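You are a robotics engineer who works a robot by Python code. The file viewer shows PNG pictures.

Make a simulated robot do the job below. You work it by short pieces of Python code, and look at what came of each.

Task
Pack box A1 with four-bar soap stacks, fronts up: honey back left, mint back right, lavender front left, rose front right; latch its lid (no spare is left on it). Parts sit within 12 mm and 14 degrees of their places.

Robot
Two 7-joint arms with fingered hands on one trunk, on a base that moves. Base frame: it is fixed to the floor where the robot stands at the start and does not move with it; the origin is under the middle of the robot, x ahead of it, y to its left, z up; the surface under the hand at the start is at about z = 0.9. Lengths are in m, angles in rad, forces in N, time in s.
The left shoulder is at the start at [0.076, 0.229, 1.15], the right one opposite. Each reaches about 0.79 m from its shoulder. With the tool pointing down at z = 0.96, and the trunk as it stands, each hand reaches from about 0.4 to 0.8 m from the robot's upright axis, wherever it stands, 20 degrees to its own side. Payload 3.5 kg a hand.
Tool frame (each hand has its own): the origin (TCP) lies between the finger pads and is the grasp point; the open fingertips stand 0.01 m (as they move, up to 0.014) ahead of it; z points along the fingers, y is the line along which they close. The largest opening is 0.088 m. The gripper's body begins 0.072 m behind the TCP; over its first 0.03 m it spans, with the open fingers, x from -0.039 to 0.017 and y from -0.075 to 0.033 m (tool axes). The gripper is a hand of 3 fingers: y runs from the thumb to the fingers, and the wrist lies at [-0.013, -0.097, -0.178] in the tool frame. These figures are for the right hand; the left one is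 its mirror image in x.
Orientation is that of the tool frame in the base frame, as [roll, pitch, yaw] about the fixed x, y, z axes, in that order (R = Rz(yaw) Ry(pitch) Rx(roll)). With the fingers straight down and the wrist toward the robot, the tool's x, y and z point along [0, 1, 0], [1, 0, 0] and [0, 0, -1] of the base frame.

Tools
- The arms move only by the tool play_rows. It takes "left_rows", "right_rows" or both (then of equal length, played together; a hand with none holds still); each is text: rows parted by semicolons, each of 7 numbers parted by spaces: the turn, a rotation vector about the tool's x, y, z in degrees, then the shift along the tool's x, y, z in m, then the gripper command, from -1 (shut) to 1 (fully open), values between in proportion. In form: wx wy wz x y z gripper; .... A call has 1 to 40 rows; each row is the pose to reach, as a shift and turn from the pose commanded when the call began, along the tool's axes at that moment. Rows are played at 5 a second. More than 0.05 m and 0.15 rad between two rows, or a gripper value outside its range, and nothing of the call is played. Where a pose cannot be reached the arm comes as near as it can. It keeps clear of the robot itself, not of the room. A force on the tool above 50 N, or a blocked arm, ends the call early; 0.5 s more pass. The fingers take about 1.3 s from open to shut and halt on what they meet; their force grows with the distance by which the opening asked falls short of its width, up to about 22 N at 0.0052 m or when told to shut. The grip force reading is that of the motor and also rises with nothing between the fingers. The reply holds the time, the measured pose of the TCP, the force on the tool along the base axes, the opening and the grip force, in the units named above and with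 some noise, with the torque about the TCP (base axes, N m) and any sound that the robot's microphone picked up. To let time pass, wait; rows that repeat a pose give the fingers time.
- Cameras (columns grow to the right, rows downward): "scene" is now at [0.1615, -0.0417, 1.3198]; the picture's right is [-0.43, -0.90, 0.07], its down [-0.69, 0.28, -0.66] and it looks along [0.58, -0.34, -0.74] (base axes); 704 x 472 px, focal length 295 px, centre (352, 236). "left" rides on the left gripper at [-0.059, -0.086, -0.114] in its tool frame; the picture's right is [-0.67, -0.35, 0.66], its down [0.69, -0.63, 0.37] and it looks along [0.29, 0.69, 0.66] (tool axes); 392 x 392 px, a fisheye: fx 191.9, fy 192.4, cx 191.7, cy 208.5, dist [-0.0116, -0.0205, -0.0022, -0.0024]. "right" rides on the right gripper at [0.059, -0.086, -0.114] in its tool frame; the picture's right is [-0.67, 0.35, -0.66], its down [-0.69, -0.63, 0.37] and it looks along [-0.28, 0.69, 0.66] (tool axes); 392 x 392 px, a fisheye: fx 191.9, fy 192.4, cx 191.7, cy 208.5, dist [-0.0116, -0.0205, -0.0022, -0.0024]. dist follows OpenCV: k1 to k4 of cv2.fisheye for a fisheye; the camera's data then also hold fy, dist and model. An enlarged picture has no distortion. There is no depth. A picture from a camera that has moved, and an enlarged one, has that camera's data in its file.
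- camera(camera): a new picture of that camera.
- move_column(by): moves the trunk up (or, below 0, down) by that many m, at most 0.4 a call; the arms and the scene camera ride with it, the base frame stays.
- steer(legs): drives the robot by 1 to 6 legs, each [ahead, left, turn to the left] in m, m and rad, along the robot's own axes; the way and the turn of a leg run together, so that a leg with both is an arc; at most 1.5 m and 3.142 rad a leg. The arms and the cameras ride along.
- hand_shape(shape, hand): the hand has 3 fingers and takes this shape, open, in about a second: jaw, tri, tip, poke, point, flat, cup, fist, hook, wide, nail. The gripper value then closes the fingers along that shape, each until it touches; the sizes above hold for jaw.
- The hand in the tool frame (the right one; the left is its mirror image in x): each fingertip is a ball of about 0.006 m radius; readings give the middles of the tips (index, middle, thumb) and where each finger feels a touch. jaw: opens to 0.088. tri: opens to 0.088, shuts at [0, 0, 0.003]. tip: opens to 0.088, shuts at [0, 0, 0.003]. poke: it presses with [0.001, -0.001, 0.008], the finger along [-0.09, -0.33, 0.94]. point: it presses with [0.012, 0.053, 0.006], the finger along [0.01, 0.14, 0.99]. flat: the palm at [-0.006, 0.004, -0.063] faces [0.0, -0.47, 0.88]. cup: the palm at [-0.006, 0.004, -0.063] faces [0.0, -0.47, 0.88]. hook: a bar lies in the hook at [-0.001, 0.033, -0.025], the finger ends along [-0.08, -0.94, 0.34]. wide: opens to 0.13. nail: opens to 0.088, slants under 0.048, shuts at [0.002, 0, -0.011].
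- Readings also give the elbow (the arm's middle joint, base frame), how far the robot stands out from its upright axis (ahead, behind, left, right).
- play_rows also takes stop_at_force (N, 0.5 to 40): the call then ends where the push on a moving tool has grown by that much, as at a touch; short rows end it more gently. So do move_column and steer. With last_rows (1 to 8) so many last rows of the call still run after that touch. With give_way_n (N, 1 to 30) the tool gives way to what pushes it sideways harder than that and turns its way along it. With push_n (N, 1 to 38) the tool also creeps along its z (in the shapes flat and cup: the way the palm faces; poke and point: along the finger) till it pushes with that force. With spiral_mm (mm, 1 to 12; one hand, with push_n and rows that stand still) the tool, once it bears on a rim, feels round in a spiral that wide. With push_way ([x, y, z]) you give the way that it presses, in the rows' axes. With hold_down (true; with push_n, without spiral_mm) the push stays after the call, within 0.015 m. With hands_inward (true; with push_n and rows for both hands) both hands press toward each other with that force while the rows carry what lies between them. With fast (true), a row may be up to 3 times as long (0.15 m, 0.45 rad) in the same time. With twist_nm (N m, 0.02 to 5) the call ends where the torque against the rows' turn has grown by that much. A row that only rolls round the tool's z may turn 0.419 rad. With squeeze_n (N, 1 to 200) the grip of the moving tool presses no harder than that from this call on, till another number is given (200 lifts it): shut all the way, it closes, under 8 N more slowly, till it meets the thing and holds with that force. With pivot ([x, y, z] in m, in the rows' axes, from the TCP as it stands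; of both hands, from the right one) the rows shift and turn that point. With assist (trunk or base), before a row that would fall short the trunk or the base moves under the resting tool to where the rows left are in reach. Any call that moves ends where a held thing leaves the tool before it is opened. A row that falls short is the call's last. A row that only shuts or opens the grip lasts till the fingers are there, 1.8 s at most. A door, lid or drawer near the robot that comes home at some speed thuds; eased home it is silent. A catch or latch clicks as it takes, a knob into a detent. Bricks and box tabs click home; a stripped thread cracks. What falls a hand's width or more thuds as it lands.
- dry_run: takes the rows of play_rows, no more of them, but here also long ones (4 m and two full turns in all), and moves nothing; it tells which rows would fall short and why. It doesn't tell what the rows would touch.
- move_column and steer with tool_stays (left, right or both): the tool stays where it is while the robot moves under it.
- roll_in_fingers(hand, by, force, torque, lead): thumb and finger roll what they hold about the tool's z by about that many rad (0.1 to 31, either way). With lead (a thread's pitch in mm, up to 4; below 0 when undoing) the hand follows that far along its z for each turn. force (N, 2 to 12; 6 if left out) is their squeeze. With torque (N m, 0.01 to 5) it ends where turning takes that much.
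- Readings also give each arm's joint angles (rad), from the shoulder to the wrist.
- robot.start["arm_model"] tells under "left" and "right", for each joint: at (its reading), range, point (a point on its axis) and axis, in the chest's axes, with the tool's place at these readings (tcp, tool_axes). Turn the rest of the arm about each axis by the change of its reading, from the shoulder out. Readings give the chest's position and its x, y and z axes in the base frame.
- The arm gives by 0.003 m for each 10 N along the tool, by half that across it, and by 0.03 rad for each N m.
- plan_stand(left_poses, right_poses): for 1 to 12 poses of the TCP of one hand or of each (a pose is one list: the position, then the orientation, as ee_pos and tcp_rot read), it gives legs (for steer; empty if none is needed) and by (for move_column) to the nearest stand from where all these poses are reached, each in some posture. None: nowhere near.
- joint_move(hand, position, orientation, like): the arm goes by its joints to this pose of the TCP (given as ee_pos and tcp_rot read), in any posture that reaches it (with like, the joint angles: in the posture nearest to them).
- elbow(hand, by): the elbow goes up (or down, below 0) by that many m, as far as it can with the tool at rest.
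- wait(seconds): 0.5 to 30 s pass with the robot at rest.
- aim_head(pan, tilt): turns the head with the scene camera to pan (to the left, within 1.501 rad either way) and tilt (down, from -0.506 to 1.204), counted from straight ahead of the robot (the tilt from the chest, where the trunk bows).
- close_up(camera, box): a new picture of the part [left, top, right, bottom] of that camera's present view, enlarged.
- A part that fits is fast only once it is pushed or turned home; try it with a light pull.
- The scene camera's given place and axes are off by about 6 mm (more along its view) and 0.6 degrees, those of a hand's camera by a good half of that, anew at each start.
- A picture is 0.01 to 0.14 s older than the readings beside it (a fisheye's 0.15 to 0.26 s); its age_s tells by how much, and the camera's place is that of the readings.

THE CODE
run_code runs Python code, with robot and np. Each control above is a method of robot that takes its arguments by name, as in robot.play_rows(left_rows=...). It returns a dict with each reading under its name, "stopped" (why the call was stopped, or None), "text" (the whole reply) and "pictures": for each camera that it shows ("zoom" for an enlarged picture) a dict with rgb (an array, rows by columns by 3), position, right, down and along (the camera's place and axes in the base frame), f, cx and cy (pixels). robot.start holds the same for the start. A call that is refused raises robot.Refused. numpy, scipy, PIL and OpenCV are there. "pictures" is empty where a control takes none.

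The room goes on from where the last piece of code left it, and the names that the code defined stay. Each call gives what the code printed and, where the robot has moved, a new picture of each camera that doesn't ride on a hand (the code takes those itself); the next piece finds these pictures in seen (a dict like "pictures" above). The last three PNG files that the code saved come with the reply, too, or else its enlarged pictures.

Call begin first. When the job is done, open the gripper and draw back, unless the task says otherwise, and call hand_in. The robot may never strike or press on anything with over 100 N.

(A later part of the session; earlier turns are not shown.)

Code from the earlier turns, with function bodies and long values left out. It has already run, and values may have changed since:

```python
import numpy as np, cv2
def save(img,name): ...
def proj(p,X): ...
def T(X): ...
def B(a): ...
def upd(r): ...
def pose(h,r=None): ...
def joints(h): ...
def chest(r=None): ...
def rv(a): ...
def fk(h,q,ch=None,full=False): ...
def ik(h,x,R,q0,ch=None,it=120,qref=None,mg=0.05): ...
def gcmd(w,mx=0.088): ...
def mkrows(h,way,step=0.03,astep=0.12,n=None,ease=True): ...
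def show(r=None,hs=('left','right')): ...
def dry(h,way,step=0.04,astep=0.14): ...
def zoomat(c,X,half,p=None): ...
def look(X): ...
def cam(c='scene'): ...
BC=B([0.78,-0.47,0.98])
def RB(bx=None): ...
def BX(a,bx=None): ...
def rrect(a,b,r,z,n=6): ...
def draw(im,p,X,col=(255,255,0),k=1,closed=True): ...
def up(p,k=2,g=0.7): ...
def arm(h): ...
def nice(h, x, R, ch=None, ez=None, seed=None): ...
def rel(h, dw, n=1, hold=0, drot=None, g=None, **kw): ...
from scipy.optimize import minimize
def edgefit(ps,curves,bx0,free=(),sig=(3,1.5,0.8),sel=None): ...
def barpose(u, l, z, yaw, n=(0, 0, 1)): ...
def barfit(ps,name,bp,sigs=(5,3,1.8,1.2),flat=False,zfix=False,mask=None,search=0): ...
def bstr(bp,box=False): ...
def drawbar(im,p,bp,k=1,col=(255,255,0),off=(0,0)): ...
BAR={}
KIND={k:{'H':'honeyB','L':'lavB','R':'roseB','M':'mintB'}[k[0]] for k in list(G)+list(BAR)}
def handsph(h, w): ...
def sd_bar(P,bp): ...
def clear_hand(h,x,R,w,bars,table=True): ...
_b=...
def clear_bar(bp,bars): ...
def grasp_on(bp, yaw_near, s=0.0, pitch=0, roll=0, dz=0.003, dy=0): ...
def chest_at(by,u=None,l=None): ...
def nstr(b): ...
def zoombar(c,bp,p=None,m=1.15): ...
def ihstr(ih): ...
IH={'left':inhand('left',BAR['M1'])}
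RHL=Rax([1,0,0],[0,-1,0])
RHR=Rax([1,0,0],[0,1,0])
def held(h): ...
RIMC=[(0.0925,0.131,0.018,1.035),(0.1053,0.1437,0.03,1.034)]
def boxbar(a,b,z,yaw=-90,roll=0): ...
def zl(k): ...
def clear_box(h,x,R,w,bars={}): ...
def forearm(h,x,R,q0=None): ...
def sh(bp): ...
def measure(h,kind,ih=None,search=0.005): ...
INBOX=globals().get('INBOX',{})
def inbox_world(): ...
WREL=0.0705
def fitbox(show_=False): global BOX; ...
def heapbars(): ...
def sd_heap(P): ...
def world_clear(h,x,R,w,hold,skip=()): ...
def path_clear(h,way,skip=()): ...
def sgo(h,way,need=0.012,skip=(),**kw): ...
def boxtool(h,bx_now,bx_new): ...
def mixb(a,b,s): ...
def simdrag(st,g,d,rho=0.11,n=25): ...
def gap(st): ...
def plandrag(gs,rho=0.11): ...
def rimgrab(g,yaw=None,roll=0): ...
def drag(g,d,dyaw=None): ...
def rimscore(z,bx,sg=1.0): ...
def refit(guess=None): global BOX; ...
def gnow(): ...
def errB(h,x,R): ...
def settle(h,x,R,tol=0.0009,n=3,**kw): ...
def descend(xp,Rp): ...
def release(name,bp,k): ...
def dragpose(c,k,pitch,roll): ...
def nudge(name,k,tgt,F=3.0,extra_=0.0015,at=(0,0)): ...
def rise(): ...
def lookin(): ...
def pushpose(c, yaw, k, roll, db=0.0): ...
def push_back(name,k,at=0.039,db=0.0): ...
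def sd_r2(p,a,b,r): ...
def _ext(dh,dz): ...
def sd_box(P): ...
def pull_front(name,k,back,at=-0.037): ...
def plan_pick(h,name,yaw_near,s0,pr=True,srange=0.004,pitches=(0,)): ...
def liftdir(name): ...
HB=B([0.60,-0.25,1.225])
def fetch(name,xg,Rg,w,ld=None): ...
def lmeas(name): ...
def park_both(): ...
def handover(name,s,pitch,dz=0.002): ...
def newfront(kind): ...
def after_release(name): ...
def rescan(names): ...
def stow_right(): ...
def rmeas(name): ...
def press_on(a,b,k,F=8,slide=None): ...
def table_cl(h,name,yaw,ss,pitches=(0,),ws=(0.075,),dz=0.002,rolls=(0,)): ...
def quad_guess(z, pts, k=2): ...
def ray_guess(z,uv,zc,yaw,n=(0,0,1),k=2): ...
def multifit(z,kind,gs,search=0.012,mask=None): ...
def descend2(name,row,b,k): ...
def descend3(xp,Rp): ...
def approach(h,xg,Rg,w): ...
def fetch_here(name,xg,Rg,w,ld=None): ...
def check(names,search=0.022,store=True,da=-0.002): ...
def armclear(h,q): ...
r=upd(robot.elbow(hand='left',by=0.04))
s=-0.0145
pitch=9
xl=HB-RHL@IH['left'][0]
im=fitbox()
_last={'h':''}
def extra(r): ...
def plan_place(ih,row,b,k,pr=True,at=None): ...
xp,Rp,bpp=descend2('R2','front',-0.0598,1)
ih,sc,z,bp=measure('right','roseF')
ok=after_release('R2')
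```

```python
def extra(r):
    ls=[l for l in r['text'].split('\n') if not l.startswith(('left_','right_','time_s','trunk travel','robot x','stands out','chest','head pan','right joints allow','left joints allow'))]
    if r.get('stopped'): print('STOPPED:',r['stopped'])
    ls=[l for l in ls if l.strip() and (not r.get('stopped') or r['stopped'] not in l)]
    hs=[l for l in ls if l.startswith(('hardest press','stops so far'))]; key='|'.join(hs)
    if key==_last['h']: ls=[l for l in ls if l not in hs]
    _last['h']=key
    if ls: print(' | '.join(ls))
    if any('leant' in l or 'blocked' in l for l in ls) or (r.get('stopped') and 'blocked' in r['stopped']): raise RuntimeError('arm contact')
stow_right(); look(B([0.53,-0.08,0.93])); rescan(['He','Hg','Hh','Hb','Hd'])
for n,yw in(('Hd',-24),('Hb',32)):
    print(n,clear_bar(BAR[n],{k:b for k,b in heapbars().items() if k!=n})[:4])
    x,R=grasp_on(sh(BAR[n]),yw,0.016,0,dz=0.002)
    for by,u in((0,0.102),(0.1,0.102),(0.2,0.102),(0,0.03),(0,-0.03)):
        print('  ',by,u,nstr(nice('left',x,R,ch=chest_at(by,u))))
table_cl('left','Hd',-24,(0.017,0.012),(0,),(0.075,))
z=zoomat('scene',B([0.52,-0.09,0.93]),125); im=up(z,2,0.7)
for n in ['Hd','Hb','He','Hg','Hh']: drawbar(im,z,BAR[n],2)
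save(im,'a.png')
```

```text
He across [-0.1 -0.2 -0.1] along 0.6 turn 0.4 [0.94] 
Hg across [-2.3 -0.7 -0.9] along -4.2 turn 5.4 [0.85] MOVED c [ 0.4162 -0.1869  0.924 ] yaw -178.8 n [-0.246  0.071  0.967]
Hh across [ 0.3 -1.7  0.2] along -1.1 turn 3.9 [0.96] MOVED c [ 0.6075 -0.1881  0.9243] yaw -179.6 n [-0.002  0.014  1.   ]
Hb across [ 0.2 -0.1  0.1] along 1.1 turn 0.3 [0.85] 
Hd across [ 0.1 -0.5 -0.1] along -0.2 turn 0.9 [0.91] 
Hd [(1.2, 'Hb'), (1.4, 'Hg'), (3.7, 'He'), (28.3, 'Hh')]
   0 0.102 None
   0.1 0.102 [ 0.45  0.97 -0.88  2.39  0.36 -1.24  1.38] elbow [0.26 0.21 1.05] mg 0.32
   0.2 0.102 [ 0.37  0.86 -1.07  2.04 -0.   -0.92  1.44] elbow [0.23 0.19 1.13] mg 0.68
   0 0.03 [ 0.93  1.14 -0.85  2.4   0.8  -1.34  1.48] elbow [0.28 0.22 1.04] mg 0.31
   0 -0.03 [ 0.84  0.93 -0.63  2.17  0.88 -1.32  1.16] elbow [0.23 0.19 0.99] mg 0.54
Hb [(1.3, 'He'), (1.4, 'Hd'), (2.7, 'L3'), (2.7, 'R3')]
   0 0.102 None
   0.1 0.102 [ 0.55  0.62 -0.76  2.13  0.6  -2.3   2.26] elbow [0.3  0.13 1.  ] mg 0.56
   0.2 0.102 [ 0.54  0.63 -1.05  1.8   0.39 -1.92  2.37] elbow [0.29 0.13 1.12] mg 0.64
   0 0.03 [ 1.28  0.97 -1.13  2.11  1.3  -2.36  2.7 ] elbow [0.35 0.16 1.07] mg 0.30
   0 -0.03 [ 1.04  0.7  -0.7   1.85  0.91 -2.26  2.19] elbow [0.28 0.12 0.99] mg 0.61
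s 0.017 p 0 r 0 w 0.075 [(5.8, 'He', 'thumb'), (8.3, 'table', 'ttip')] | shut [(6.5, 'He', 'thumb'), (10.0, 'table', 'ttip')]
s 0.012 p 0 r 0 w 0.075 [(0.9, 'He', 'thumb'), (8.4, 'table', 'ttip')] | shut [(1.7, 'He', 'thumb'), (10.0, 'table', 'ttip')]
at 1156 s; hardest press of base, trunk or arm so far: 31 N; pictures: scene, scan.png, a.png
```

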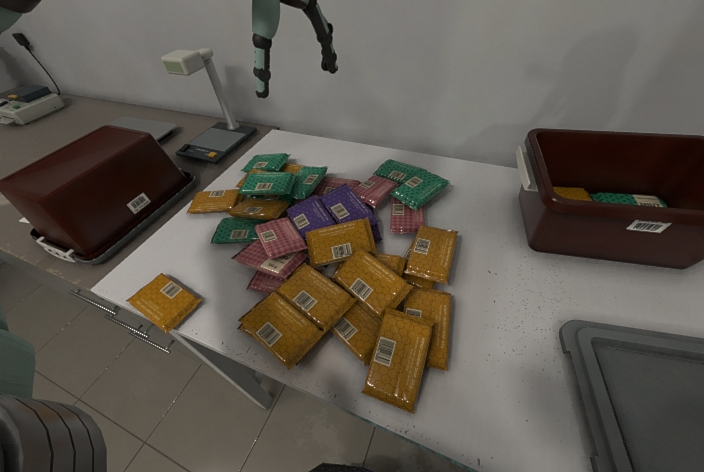

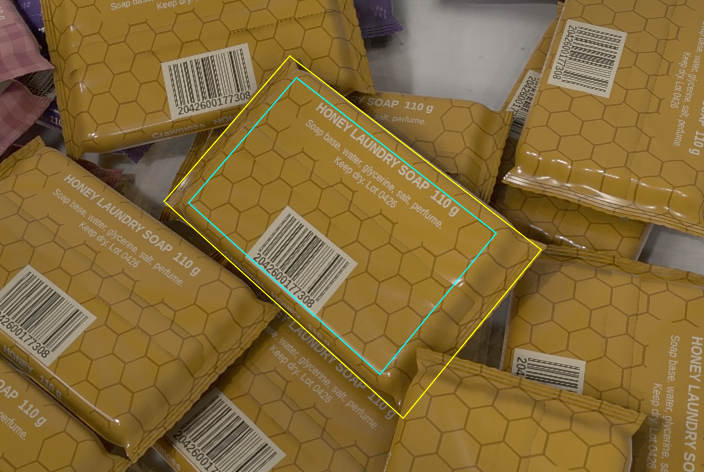

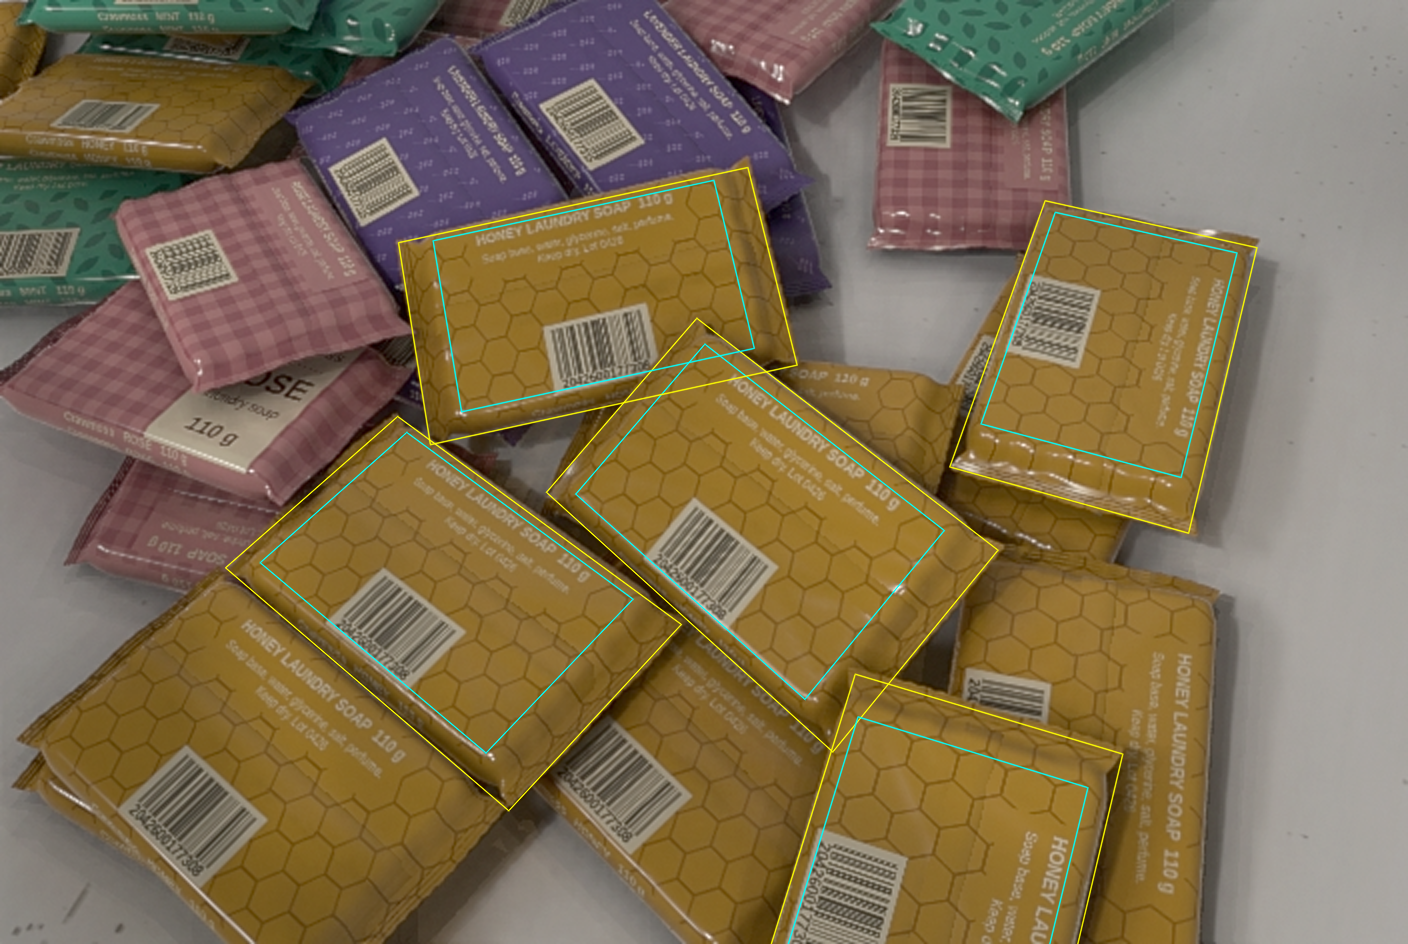

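```python
z=zoomat('scene',B([0.45,-0.11,0.91]),110)
bp,sc=barfit(z,'honeyB',barpose(0.448,-0.115,0.908,-110),search=0.02,flat=True,mask=lambda gx,gy:(gx>-0.012)&(gx<0.03)); print('Hj',bstr(bp),sc); Hj=bp
table_cl('left','Hb',32,(-0.026,-0.022,-0.018,-0.014,-0.010,-0.005,0,0.016),(0,),(0.073,))
for s,pt in((-0.016,9),(-0.012,9)):
    bp0=boxbar(0,0,1.0); x,R=grasp_on(bp0,10,s,pt,dz=0.0015); ih=(R.T@(bp0[0]-x),R.T@bp0[1]); print(s,pt); plan_place(ih,'back',0.0595,2)
xg,Rg=grasp_on(sh(BAR['Hb']),32,-0.016,0,dz=0.002)
z=zoomat('scene',B([0.54,-0.02,0.93]),60); im=up(z,2,0.6)
S,L=handsph('left',0.073); P=S[:,:3]@Rg.T+xg
for c,r_,lb in zip(P,S[:,3],L):
    if lb in('ftip','ttip'): uv=proj(z,c)*2; rr=r_*z['f']*2/np.linalg.norm(c-z['position']); cv2.circle(im,(int(uv[0]),int(uv[1])),int(rr),(255,0,0),1)
for n in ['Hb','Hd','He']: drawbar(im,z,BAR[n],2)
save(im,'a.png')
```

```text
Hj c [ 0.4468 -0.1091  0.9075] yaw -114.2 n [0. 0. 1.] [0.9]
s -0.026 p 0 r 0 w 0.073 [(3.8, 'L3', 'ftip'), (5.3, 'Hd', 'thumb')] | shut [(2.8, 'L3', 'ftip'), (7.5, 'Hd', 'thumb')]
s -0.022 p 0 r 0 w 0.073 [(3.0, 'Hd', 'thumb'), (3.4, 'L3', 'ftip')] | shut [(2.4, 'L3', 'ftip'), (5.1, 'Hd', 'thumb')]
s -0.018 p 0 r 0 w 0.073 [(0.6, 'Hd', 'thumb'), (3.1, 'L3', 'ftip')] | shut [(2.0, 'L3', 'ftip'), (2.7, 'Hd', 'thumb')]
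s -0.014 p 0 r 0 w 0.073 [(-1.8, 'Hd', 'thumb'), (2.7, 'L3', 'ftip')] | shut [(0.4, 'Hd', 'thumb'), (1.7, 'L3', 'ftip')]
s -0.010 p 0 r 0 w 0.073 [(-4.1, 'Hd', 'thumb'), (2.4, 'L3', 'ftip')] | shut [(-1.8, 'Hd', 'thumb'), (1.3, 'L3', 'ftip')]
s -0.005 p 0 r 0 w 0.073 [(-6.4, 'Hd', 'thumb'), (3.3, 'L3', 'ftip')] | shut [(-4.3, 'Hd', 'thumb'), (2.3, 'L3', 'ftip')]
s 0.000 p 0 r 0 w 0.073 [(-6.0, 'Hd', 'thumb'), (2.8, 'L3', 'ftip')] | shut [(-5.7, 'Hd', 'thumb'), (1.8, 'L3', 'ftip')]
s 0.016 p 0 r 0 w 0.073 [(-13.1, 'Hd', 'thumb'), (7.8, 'L3', 'ftip')] | shut [(-12.5, 'Hd', 'thumb'), (7.4, 'L3', 'ftip')]
-0.016 9
plan a,dz,roll,pitch [26.8  4.2 -0.   0. ] min 2.0 [(1.2, 'Ha', 'ftip'), (2.0, 'box', 'middle'), (3.2, 'L4', 'ttip'), (6.9, 'box', 'ftip')] forearm (38.8, 0.0002, array([ 0.469, -0.586,  1.134]))
-0.012 9
plan a,dz,roll,pitch [26.8  4.3 -0.  -0. ] min 2.0 [(1.3, 'Ha', 'ftip'), (2.0, 'box', 'middle'), (3.4, 'L4', 'ttip'), (6.9, 'box', 'ftip')] forearm (38.9, 0.0002, array([ 0.469, -0.588,  1.134]))
at 1156 s; hardest press of base, trunk or arm so far: 31 N; pictures: a.png
```

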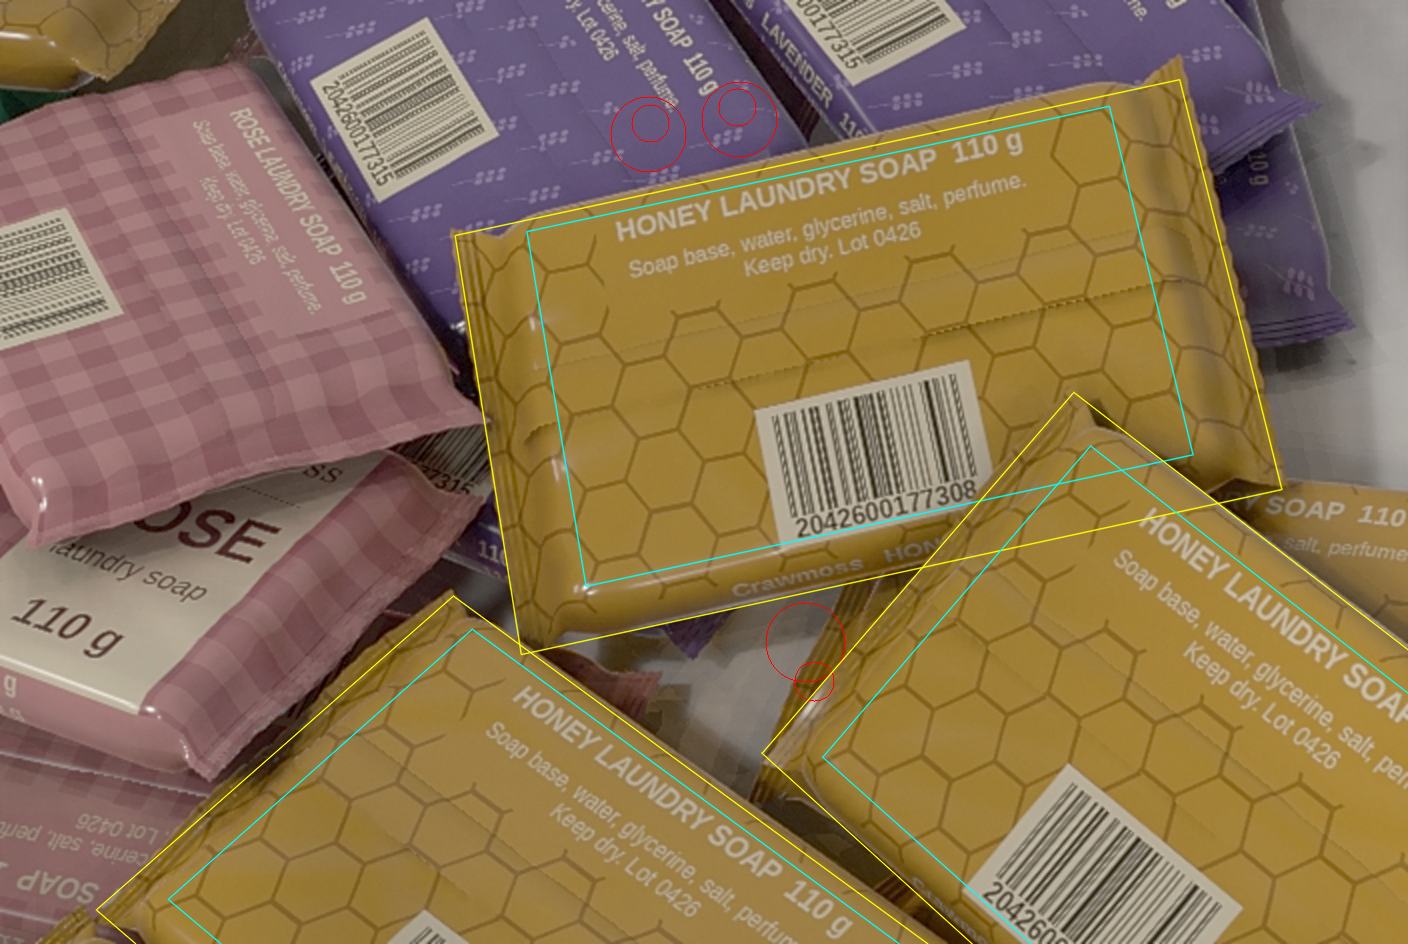

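```python
BAR['Hj']=Hj; KIND['Hj']='honeyB'
p=cam(); Z1={n:zoombar('scene',BAR[n],p,m=1.3) for n in('Hb','Hd','L3','L2','R3','He')}
r=upd(robot.move_column(by=0.18)); extra(r); print(T(chest()[0]).round(3)); show()
look(B([0.55,-0.03,0.93])); p=cam()
for n in Z1:
    z=zoombar('scene',BAR[n],p,m=1.3); bp,sc=barfit([z,Z1[n]],KIND[n],BAR[n],search=0.005); print(n,bstr(bp),sc,'d',(T(bp[0]-BAR[n][0])*1000).round(1))
    if min(sc)>0.6: BAR[n]=bp
table_cl('left','Hb',32,(-0.024,-0.021,-0.018),(0,),(0.073,),dz=0.0015)
xg,Rg=grasp_on(sh(BAR['Hb']),32,-0.021,0,dz=0.0015); print(nstr(nice('left',xg,Rg))); liftdir('Hb')
xa=xg-Rg[:,2]*0.06; print(dry('left',[(np.r_[xa[:2],1.10],Rg,None),(xa,None,None),(xg,None,None)])[:300])
```

```text
[ 0.077 -0.255  1.314]
l T [ 0.5806 -0.0037  1.3796] y [ 0.907 -0.421 -0.007] z [-0.006  0.004 -1.   ] F [ 0.6 -0.5 -0.6] op 0.0792 gf 0.1
r T [ 0.618  -0.5018  1.3476] y [ 0.983  0.182 -0.003] z [-0.066  0.338 -0.939] F [-0.6 -0.  -0.1] op 0.0798 gf 0.0
Hb c [ 0.5639 -0.0353  0.9359] yaw -57.5 n [-0.332 -0.139  0.933] [0.84, 0.85] d [ 1.   0.5 -1. ]
Hd c [ 0.5081 -0.1122  0.9335] yaw -114.0 n [-0.363  0.143  0.921] [0.89, 0.91] d [ 0.1 -0.4 -0.2]
L3 c [0.605  0.0476 0.9283] yaw -129.0 n [-0.128  0.107  0.986] [0.81, 0.78] d [-0.5  0.2 -0.3]
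L2 c [ 0.6492 -0.012   0.9329] yaw -122.4 n [-0.104 -0.185  0.977] [0.78, 0.74] d [-0.5 -0.2 -0.5]
R3 c [0.5429 0.0799 0.9306] yaw -128.7 n [0.207 0.038 0.978] [0.85, 0.83] d [-0.4  0.4 -0.5]
He c [ 0.4606 -0.036   0.9223] yaw -107.9 n [-0.018 -0.006  1.   ] [0.92, 0.93] d [ 0.3  0.3 -1.2]
s -0.024 p 0 r 0 w 0.073 [(2.4, 'L3', 'ftip'), (4.4, 'Hd', 'thumb')] | shut [(1.3, 'L3', 'ftip'), (6.7, 'Hd', 'thumb')]
s -0.021 p 0 r 0 w 0.073 [(2.1, 'L3', 'ftip'), (2.6, 'Hd', 'thumb')] | shut [(1.1, 'L3', 'ftip'), (4.8, 'Hd', 'thumb')]
s -0.018 p 0 r 0 w 0.073 [(0.8, 'Hd', 'thumb'), (1.8, 'L3', 'ftip')] | shut [(0.8, 'L3', 'ftip'), (3.0, 'Hd', 'thumb')]
[ 0.47  0.73 -1.01  1.91  0.37 -1.9   2.34] elbow [0.26 0.16 1.11] mg 0.66
lift [0.46 0.36 0.81] (1.5, 'Hd')
every row is in reach
left fingertips at the last pose, as now bent (base frame): [[0.549, -0.227, 0.952], [0.547, -0.212, 0.951], [0.461, -0.238, 0.919]]
at 1160 s; hardest press of base, trunk or arm so far: 31 N; pictures: scene, 1871_zoom.png, 1872_zoom.png, 1873_zoom.png
```

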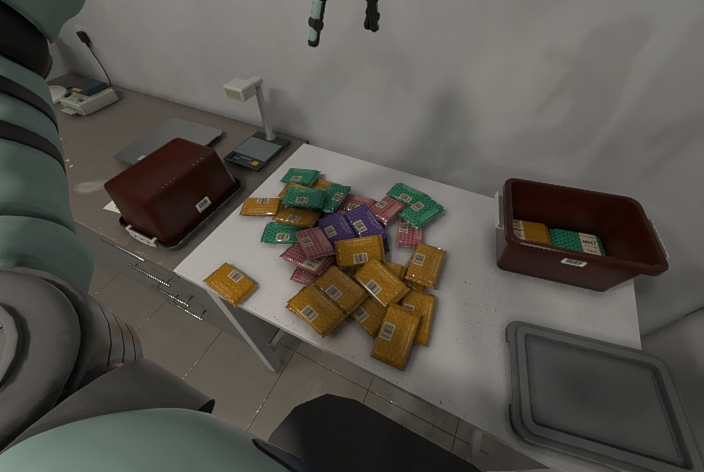

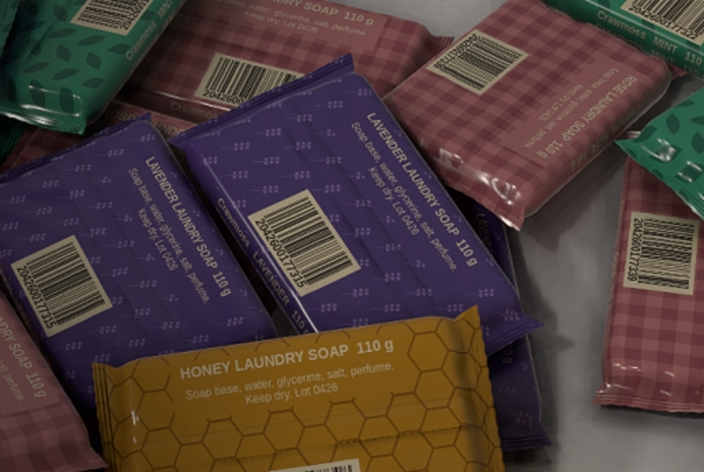

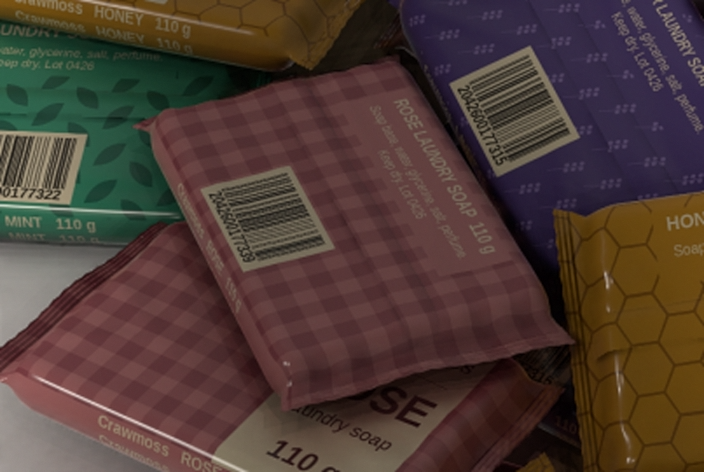

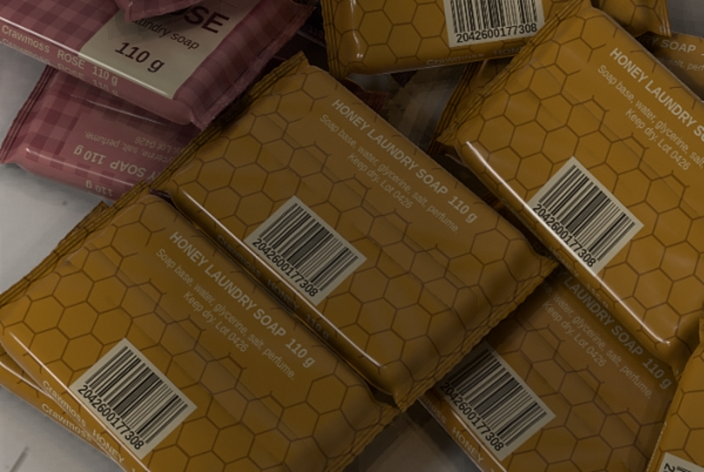

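```python
oth={k:sh(b) for k,b in heapbars().items() if k!='Hb' and np.linalg.norm(b[0]-BAR['Hb'][0])<0.2}; w=0.074
cl=[clear_hand('left',xg-Rg[:,2]*u_,Rg,w,oth)[0] for u_ in(0,0.005,0.01,0.015,0.02,0.03,0.04)]; print(cl); assert min(c[0] for c in cl)>0.8
approach('left',xg,Rg,w); arm('left'); print(armclear('left',joints('left')))
ok=fetch_here('Hb',xg,Rg,w); print(ok); show(); arm('left')
```

```text
[(2.3, 'Hd', 'thumb'), (3.6, 'Hd', 'thumb'), (4.9, 'Hd', 'thumb'), (4.5, 'Hd', 'ttip'), (5.4, 'Hd', 'ttip'), (10.6, 'Hd', 'ttip'), (16.7, 'Hd', 'ttip')]
elbow [0.343 0.163 1.201] e 0.0001
left q [ 0.85  0.92 -1.38  2.14  0.84 -2.22  2.82] elbow [0.33  0.178 1.199] wrist [ 0.39  -0.09   1.126]
(0.202, 0.106, array([0.33, 0.18, 1.2 ]))
err (tool) [ 0.7 -2.7  0.4]
err (tool) [-0.9 -0.6  0.4]
left tips [[-5.7, 37.7, 4.3], [10.5, 38.1, 3.1], [0.0, -39.0, 2.9]] touch [[-4.8, 35.2, 3.3], [10.0, 35.5, 2.8], [0.8, -34.5, 2.5]] op 0.0631 gf 18.1
geom c(mm) [-20.   -0.5   1. ] X [-1.     0.002 -0.001] Z [ 0.001  0.002 -1.   ]
lift [0.46 0.36 0.81] (1.5, 'Hd')
F [-0.2, 0.0, -1.6]
left holds c(mm) [-21.5  -0.2   1.1] X [-1.     0.008  0.02 ] Z [-0.02   0.008 -1.   ] [0.78]
left tips [[-5.5, 36.6, 4.8], [9.8, 37.8, 3.8], [0.0, -39.0, 2.9]] touch [[-5.1, 35.2, 3.0], [9.4, 33.4, 3.0], [0.1, -35.6, 2.3]] op 0.0637 gf 18.4
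True
l T [ 0.5636 -0.0102  0.9957] y [0.777 0.519 0.356] z [ 0.333  0.141 -0.932] F [-0.3  0.5 -0.7] op 0.0637 gf 17.5
r T [ 0.6182 -0.5012  1.3479] y [ 0.983  0.182 -0.003] z [-0.066  0.338 -0.939] F [-1.1  0.8 -1.1] op 0.0798 gf 0.0
left q [ 0.77  0.92 -1.23  2.05  0.72 -2.06  2.6 ] elbow [0.314 0.186 1.19 ] wrist [ 0.42  -0.073  1.128]
at 1172 s; hardest press of base, trunk or arm so far: 31 N; pictures: scene, 1887_zoom.png
```

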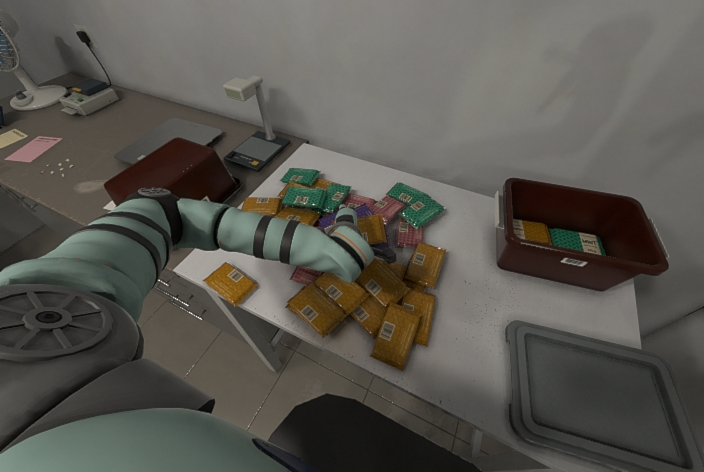

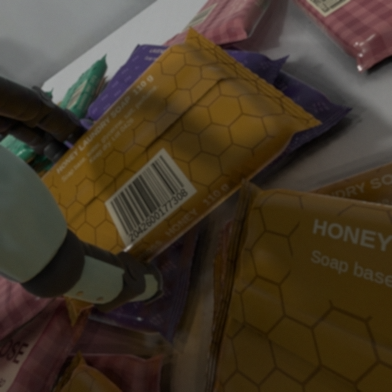

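```python
x,R=pose('left'); xl=HB+B([0,0,0.18])-RHL@IH['left'][0]
rel('left',[0,0,0.03],n=3); x,R=pose('left')
way=[(x+[0,0,0.06],None,None),(xl,RHL,None)]; print(len(mkrows('left',way,0.02,0.08)))
sgo('left',way,need=0.008,step=0.02,astep=0.08,hold=1); arm('left'); lmeas('Hb'); assert held('left')
q,e=ik('left',xl-[0,0,0.18],RHL,joints('left'),chest_at(0)); print('elbow after',T(fk('left',q,chest_at(0),True)[2][3]).round(3),e)
r=upd(robot.move_column(by=-0.18)); extra(r); print(T(chest()[0]).round(3)); arm('left'); show()
```

```text
26
left q [ 0.95  0.72 -0.48  1.95  1.16 -0.73  2.04] elbow [0.372 0.129 1.216] wrist [ 0.5   -0.069  1.371]
left holds c(mm) [-21.1  -0.1   0.8] X [-1.     0.003  0.003] Z [-0.004  0.007 -1.   ] [0.88]
elbow after [0.417 0.137 1.013] 4.5644933103473176e-05
[ 0.123 -0.256  1.132]
left q [ 1.03  0.75 -0.38  2.14  1.11 -0.89  2.22] elbow [0.408 0.138 1.016] wrist [ 0.499 -0.07   1.194]
l T [ 0.5979 -0.2487  1.2063] y [1.    0.007 0.005] z [ 0.007 -1.    -0.003] F [ 0.2 -0.7 -1.7] op 0.0637 gf 17.5
r T [ 0.6158 -0.5022  1.171 ] y [0.984 0.177 0.001] z [-0.06   0.338 -0.939] F [-0.7  0.7  0.6] op 0.0798 gf 0.0
at 1182 s; hardest press of base, trunk or arm so far: 31 N; pictures: scene, 1896_zoom.png
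```

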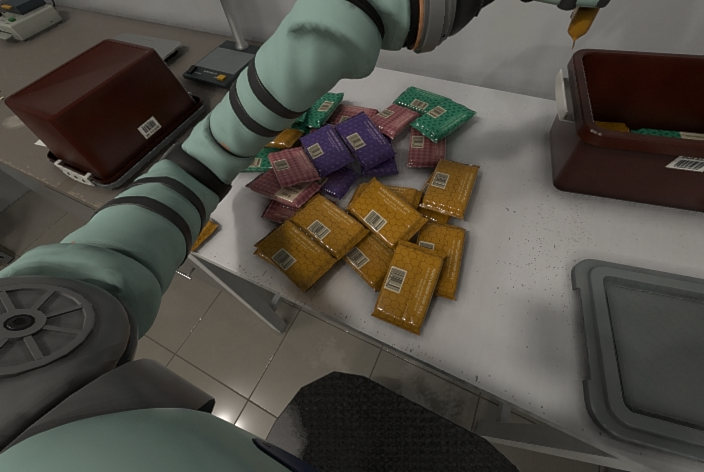

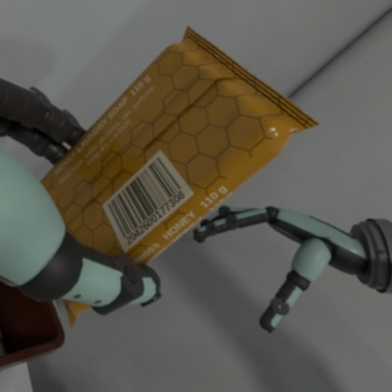

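```python
r=upd(robot.elbow(hand='left',by=0.07)); extra(r); arm('left')
def present2(name,s,pitch):
    sgo('right',(HB+B([0,-0.16,-s]),RHR@rv([0,np.radians(pitch),0]),gcmd(0.081)),need=0.012,hold=0)
    xl=HB-RHL@IH['left'][0]; sgo('left',(xl,RHL,None),need=0.008,step=0.01,hold=2); arm('left'); assert lmeas(name)>0.5
present2('Hb',-0.0105,7); handover('Hb',-0.0105,7,dz=0.0015); rmeas('Hb'); park_both(); rmeas('Hb'); look(BC); im=fitbox()
xp,Rp,bpp=descend2('Hb','back',0.0598,2)
```

```text
left q [ 1.2   1.02 -0.65  2.15  0.9  -0.62  2.51] elbow [0.402 0.177 1.09 ] wrist [ 0.499 -0.068  1.193]
left q [ 1.21  1.02 -0.66  2.14  0.91 -0.61  2.5 ] elbow [0.405 0.179 1.087] wrist [ 0.501 -0.07   1.191]
left holds c(mm) [-21.8   0.1   0.5] X [-1.     0.005 -0.003] Z [ 0.003 -0.    -1.   ] [0.88]
finger gap 6.1
err [-0.2  0.1 -0.5]
right tips [[4.7, 38.0, 3.3], [-10.2, 38.4, 3.2], [-1.1, -37.5, 3.4]] touch [[5.4, 35.3, 3.1], [-8.0, 35.1, 3.4], [0.0, -33.9, 3.0]] op 0.0633 gf 19.0
right holds c(mm) [-11.6   0.4  -0.2] X [0.991 0.012 0.132] Z [ 0.132 -0.008 -0.991] [0.93] tips mid y 0.2
right holds c(mm) [-11.4   0.5   1.1] X [0.995 0.016 0.105] Z [ 0.105 -0.004 -0.995] [0.96] tips mid y -0.1
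box {'u': 0.7839, 'l': -0.4473, 'yaw': 10.22} moved [ 1.5 -0.1  0.2]
right holds c(mm) [-11.6   0.4   1.2] X [0.996 0.014 0.09 ] Z [ 0.09  -0.005 -0.996] [0.96] tips mid y -0.1
plan a,dz,roll,pitch [27.1  3.2  0.  -0. ] min 2.0 [(1.2, 'Ha', 'ftip'), (2.0, 'box', 'middle'), (3.2, 'L4', 'ttip'), (7.2, 'box', 'ftip')] forearm (41.5, 0.0001, array([ 0.472, -0.582,  1.138]))
at 1209 s; hardest press of base, trunk or arm so far: 31 N; pictures: scene, 1927_zoom.png, 1931_zoom.png, 1936_zoom.png
```

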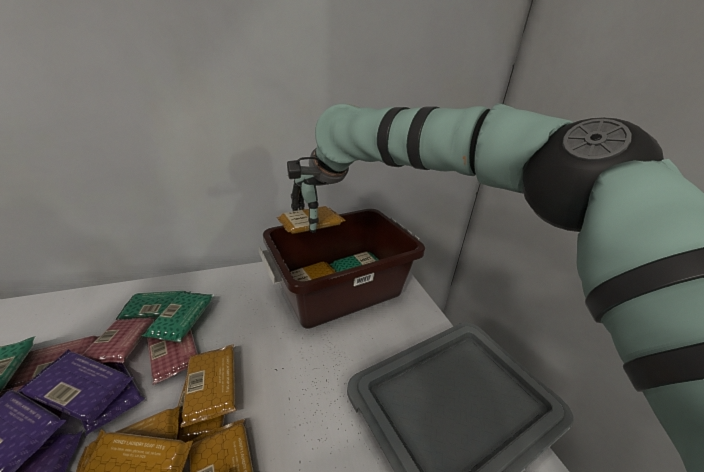

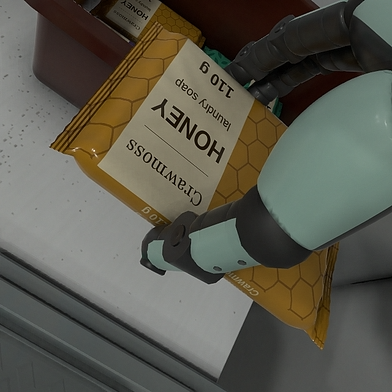

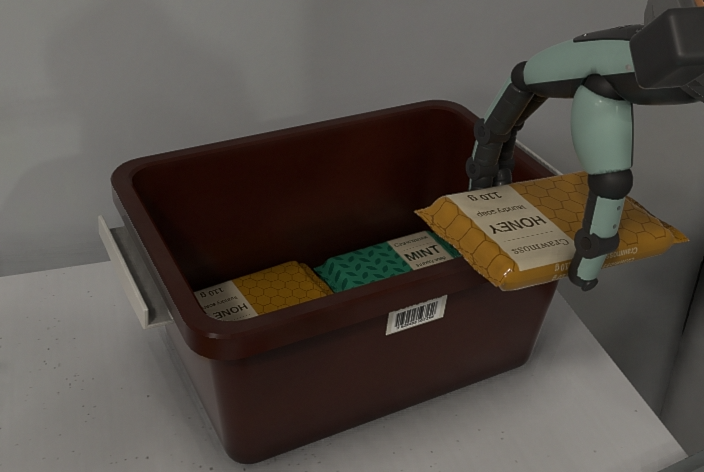

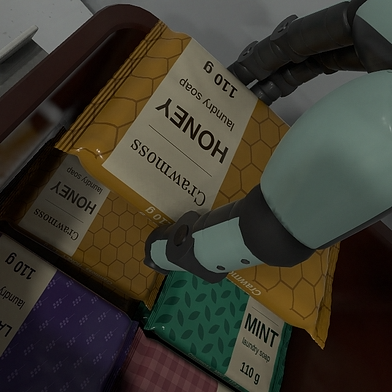

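```python
BOX=dict(u=0.7825,l=-0.4472,yaw=10.05)
def fitbox(force=False):
    global BOX
    p=cam(); z=zoomat('scene',BX([0,0,1.0]),115,p); b,_=edgefit(z,RIMC,BOX,sig=(2,1.2,0.8))
    d=np.array([(b['u']-BOX['u'])*1000,(b['l']-BOX['l'])*1000,b['yaw']-BOX['yaw']]).round(1)
    mv=force or abs(d[0])>2.2 or abs(d[1])>1.2 or abs(d[2])>0.6
    if mv: BOX={k:float(v) for k,v in b.items()}
    print('box diff',d,'UPDATED %s'%BOX if mv else '')
    im=up(z,2,0.55)
    for c in RIMC: draw(im,z,BX(rrect(*c)),k=2)
    return im
xp,Rp,bpp=plan_place(IH['right'],'back',0.0598,2); descend3(xp,Rp)
ih,sc,z,bp=measure('right','honeyF'); print(ihstr(ih),sc,bstr(bp,True))
release('Hb',bpp,2); ok=after_release('Hb'); print(ok)
if ok:
    push_back('Hb',2,0.037); rise(); lookin(); fitbox(); check(['Hb'])
```

```text
plan a,dz,roll,pitch [27.1  3.2  0.  -0. ] min 2.0 [(1.2, 'Ha', 'ftip'), (2.0, 'box', 'middle'), (3.2, 'L4', 'ttip'), (7.2, 'box', 'ftip')] forearm (41.5, 0.0001, array([ 0.472, -0.583,  1.138]))
forearm (43.5, 0.0001, array([ 0.47 , -0.544,  1.229]))
at release [ 0.3 -0.3 -0.9] [-0.2  0.1 -0.3] [ 0.3  0.3 -0.9] forearm (43.0, 0.0001, array([ 0.471, -0.545,  1.226]))
c(mm) [-11.5   0.5   1.2] X [0.996 0.013 0.096] Z [ 0.096 -0.018 -0.995] [0.93] c [0.0277 0.0588 0.9467] yaw 89.6 n [-0.013  0.012  1.   ]
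right tips [[5.0, 40.6, 3.0], [-8.8, 40.8, 3.2], [0.1, -40.1, 1.8]] touch [None, None, [-0.9, -34.6, 2.4]] op 0.0679 gf 0.0
landed [ 26.8  59.8 945. ] yaw 89.2 [0.007 0.052 0.999] [0.6]
False
at 1220 s; hardest press of base, trunk or arm so far: 31 N; pictures: scene, 1949_zoom.png, 1954_zoom.png
```

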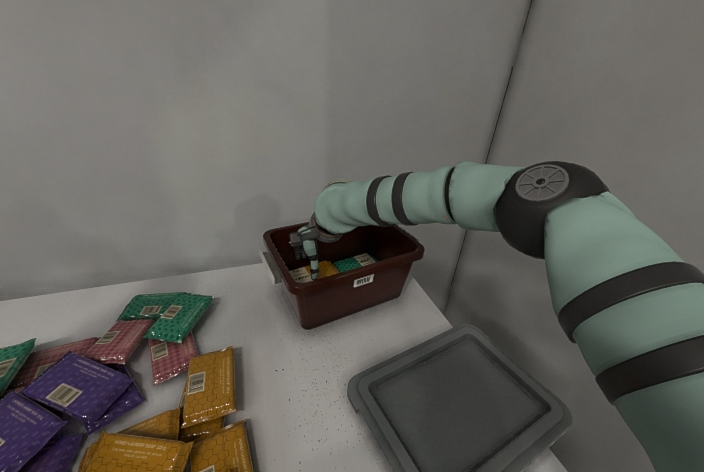

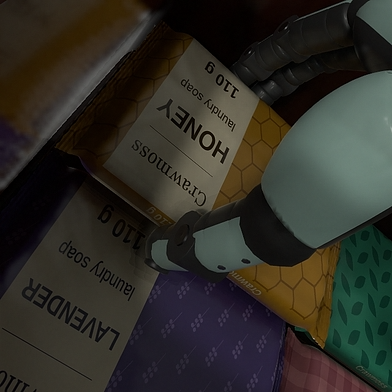

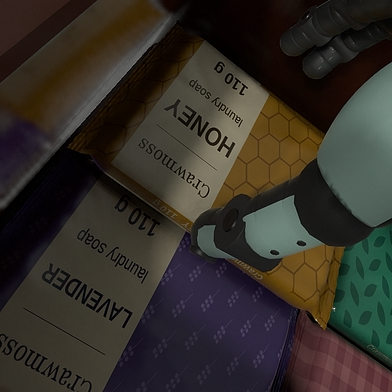

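```python
INBOX['Hb']=(np.array([0.0272,0.0595,zl(2)]),rv([0,0,np.radians(89.5)]))
push_back('Hb',2,0.038); rise(); lookin(); fitbox(); check(['Hb'])
```

```text
push Hb 10.8 roll 1.0 clear 4.4 forearm 45.0 43.1
end [ 2.8 -0.2  0.1] [-0.3 -0.3 -0.1] [ 0.1 -0.2  0.2]
box diff [-0.1  0.   0.1] 
Hb a,b [39.4 59.9] raw [ 41.5  59.9 944.1] (z 943.5) yaw 93.9 n [0.007 0.006 1.   ] [0.95]
at 1235 s; hardest press of base, trunk or arm so far: 31 N; pictures: scene, in.png
```

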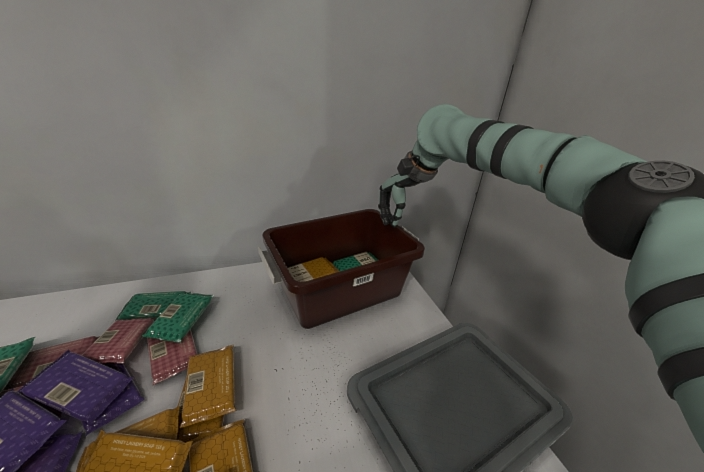

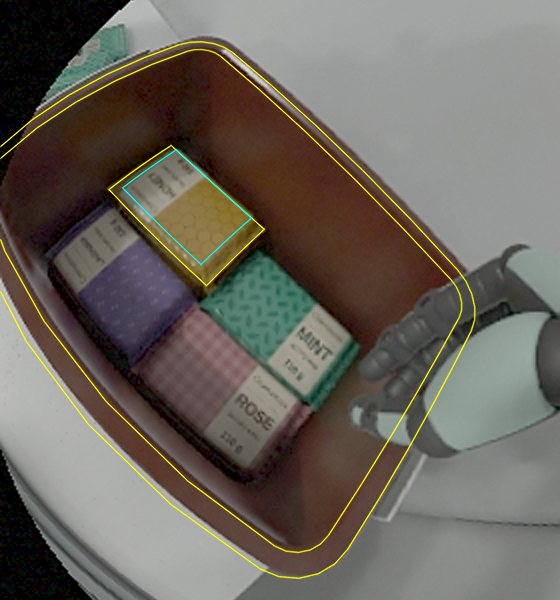

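```python
stow_right(); look(B([0.62,0.10,0.93])); rescan(['Hd','L2','L3','R3','M8','M6'])
xg,Rg,w=plan_pick('left','M6',15,-0.0165,srange=0.001)
z=zoomat('scene',BAR['M6'][0],55); im=up(z,2,0.7); drawbar(im,z,BAR['M6'],2)
S,L=handsph('left',w); P=S[:,:3]@Rg.T+xg
for c,r_,lb in zip(P,S[:,3],L):
    if lb in('ftip','ttip'): uv=proj(z,c)*2; rr=r_*z['f']*2/np.linalg.norm(c-z['position']); cv2.circle(im,(int(uv[0]),int(uv[1])),int(rr),(255,0,0),1)
save(im,'a.png')
```

```text
Hd across [ 0.1 -0.5 -0.1] along 0.0 turn 0.2 [0.9] 
L2 across [-0.1 -0.3 -0.2] along -1.8 turn 0.2 [0.86] 
L3 across [-0.1 -0.2 -0.1] along -0.1 turn 0.1 [0.87] 
R3 across [-0.7  0.8  0.1] along 3.5 turn 1.4 [0.84] 
M8 across [ 0.1 -0.3 -0.2] along 0.2 turn 0.6 [0.67] 
M6 across [0.6 0.2 0.7] along 0.4 turn 0.2 [0.88] 
M6 s -0.017 pitch 0 dz 0.0020 w 0.079 dy 0.000 (9, '', '') cloud 6.8 (0) | [ 1.18  1.6  -1.15  1.69  1.51 -1.02  1.14] elbow [0.29 0.27 1.18] mg 0.97
at 1238 s; hardest press of base, trunk or arm so far: 31 N; pictures: scene, scan.png, a.png
```

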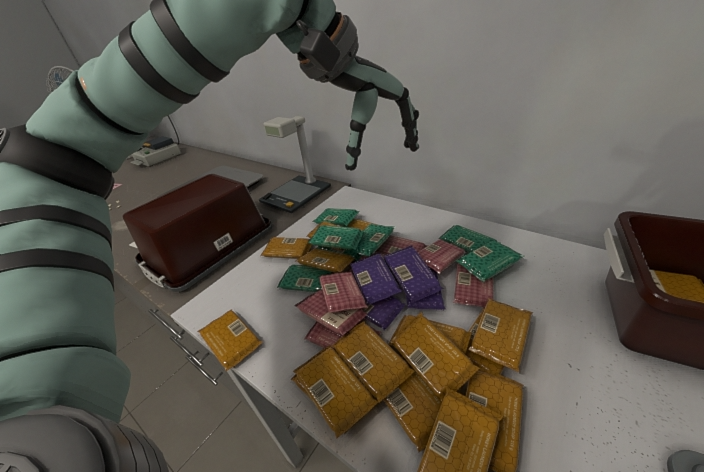

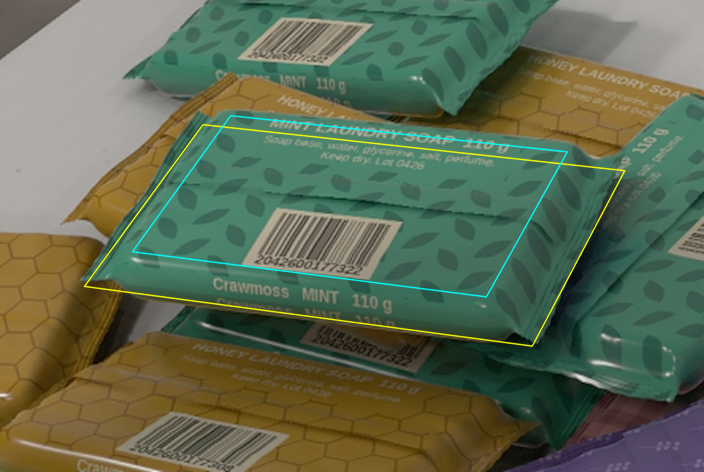

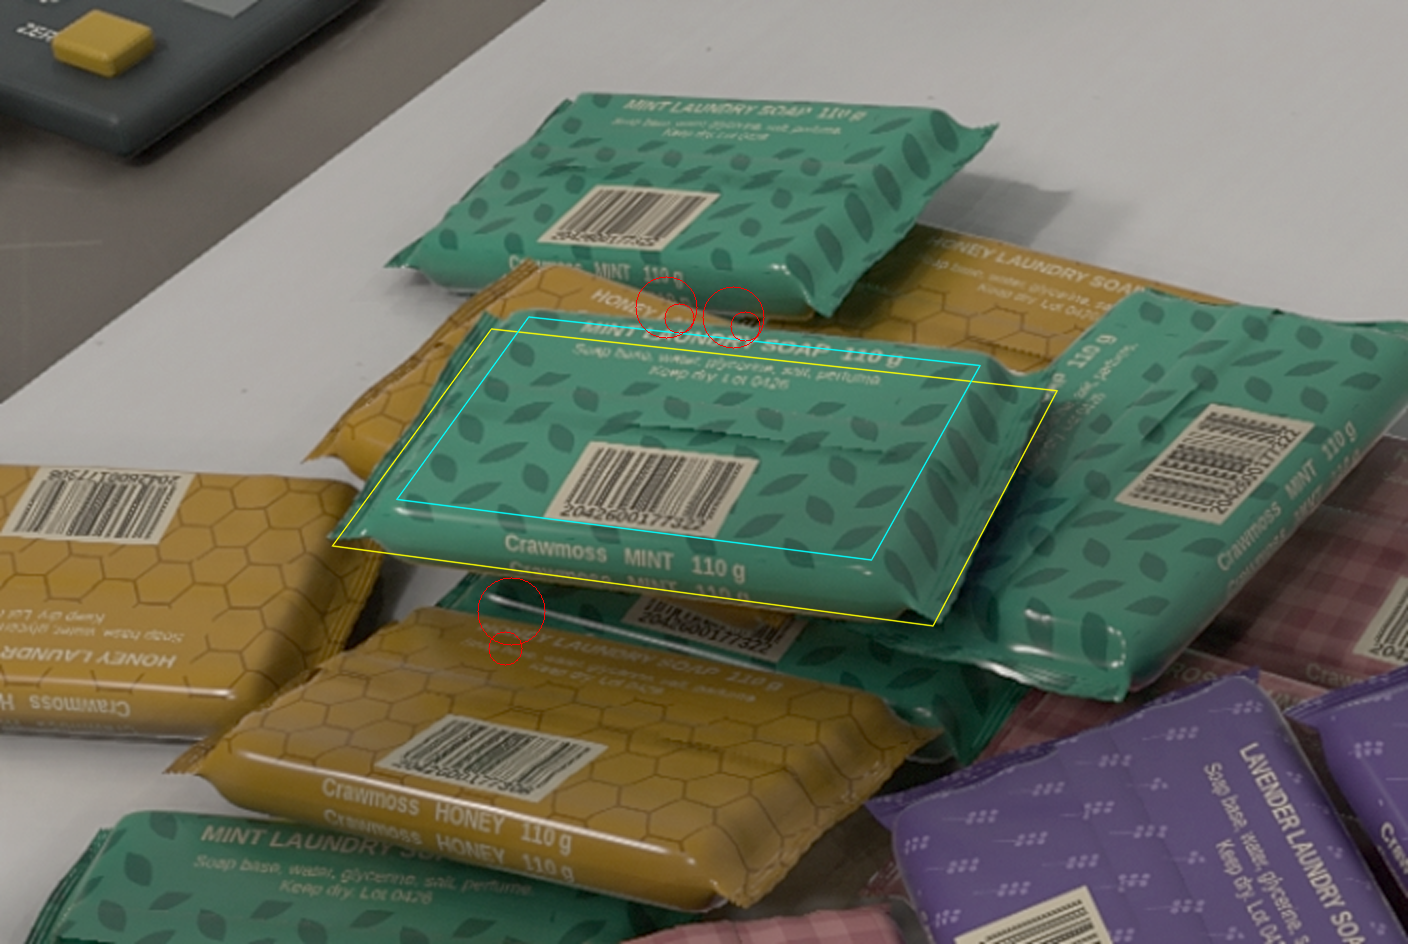

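```python
ok=fetch('M6',xg,Rg,w); print(ok); show(); arm('left')
```

```text
elbow [0.287 0.266 1.174] e 0.0
err (tool) [ 0.6 -0.8  1.6]
err (tool) [-0.6  0.5 -0.8]
left tips [[-4.9, 37.7, 2.6], [9.6, 38.0, 3.5], [-0.1, -38.1, 2.1]] touch [[-5.1, 35.1, 3.8], [8.9, 34.7, 4.1], [-0.1, -34.3, 2.5]] op 0.0645 gf 18.1
geom c(mm) [-16.1  -0.1   3. ] X [-1.    -0.004  0.002] Z [-0.002 -0.005 -1.   ]
cam  c(mm) [-13.9  -2.3   2.3] X [-1.     0.002  0.01 ] Z [-0.01  -0.014 -1.   ] [0.89]
lift [-0.    0.03  1.  ] (4.2, 'M8')
F [-0.6, 0.8, -1.2]
left holds c(mm) [-15.3  -0.4   4.3] X [-0.999  0.006  0.052] Z [-0.052 -0.016 -0.999] [0.89]
left tips [[-4.9, 37.7, 2.6], [9.6, 38.0, 3.5], [-1.6, -38.1, 2.5]] touch [[-4.4, 35.7, 3.1], [9.0, 33.6, 3.4], [-0.8, -34.1, 3.5]] op 0.0643 gf 17.8
True
l T [0.6559 0.1965 1.0087] y [ 0.963  0.269 -0.011] z [-0.002 -0.033 -0.999] F [-0.3  0.1 -1.3] op 0.0643 gf 18.1
r T [ 0.6205 -0.4992  1.1706] y [ 0.985  0.175 -0.004] z [-0.064  0.335 -0.94 ] F [-0.2  0.1 -0.2] op 0.0793 gf 0.0
left q [ 1.25  1.64 -1.07  1.68  1.67 -1.19  1.09] elbow [0.281 0.259 1.199] wrist [0.557 0.191 1.19 ]
at 1253 s; hardest press of base, trunk or arm so far: 31 N; pictures: scene, 2004_zoom.png, 2009_zoom.png
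```

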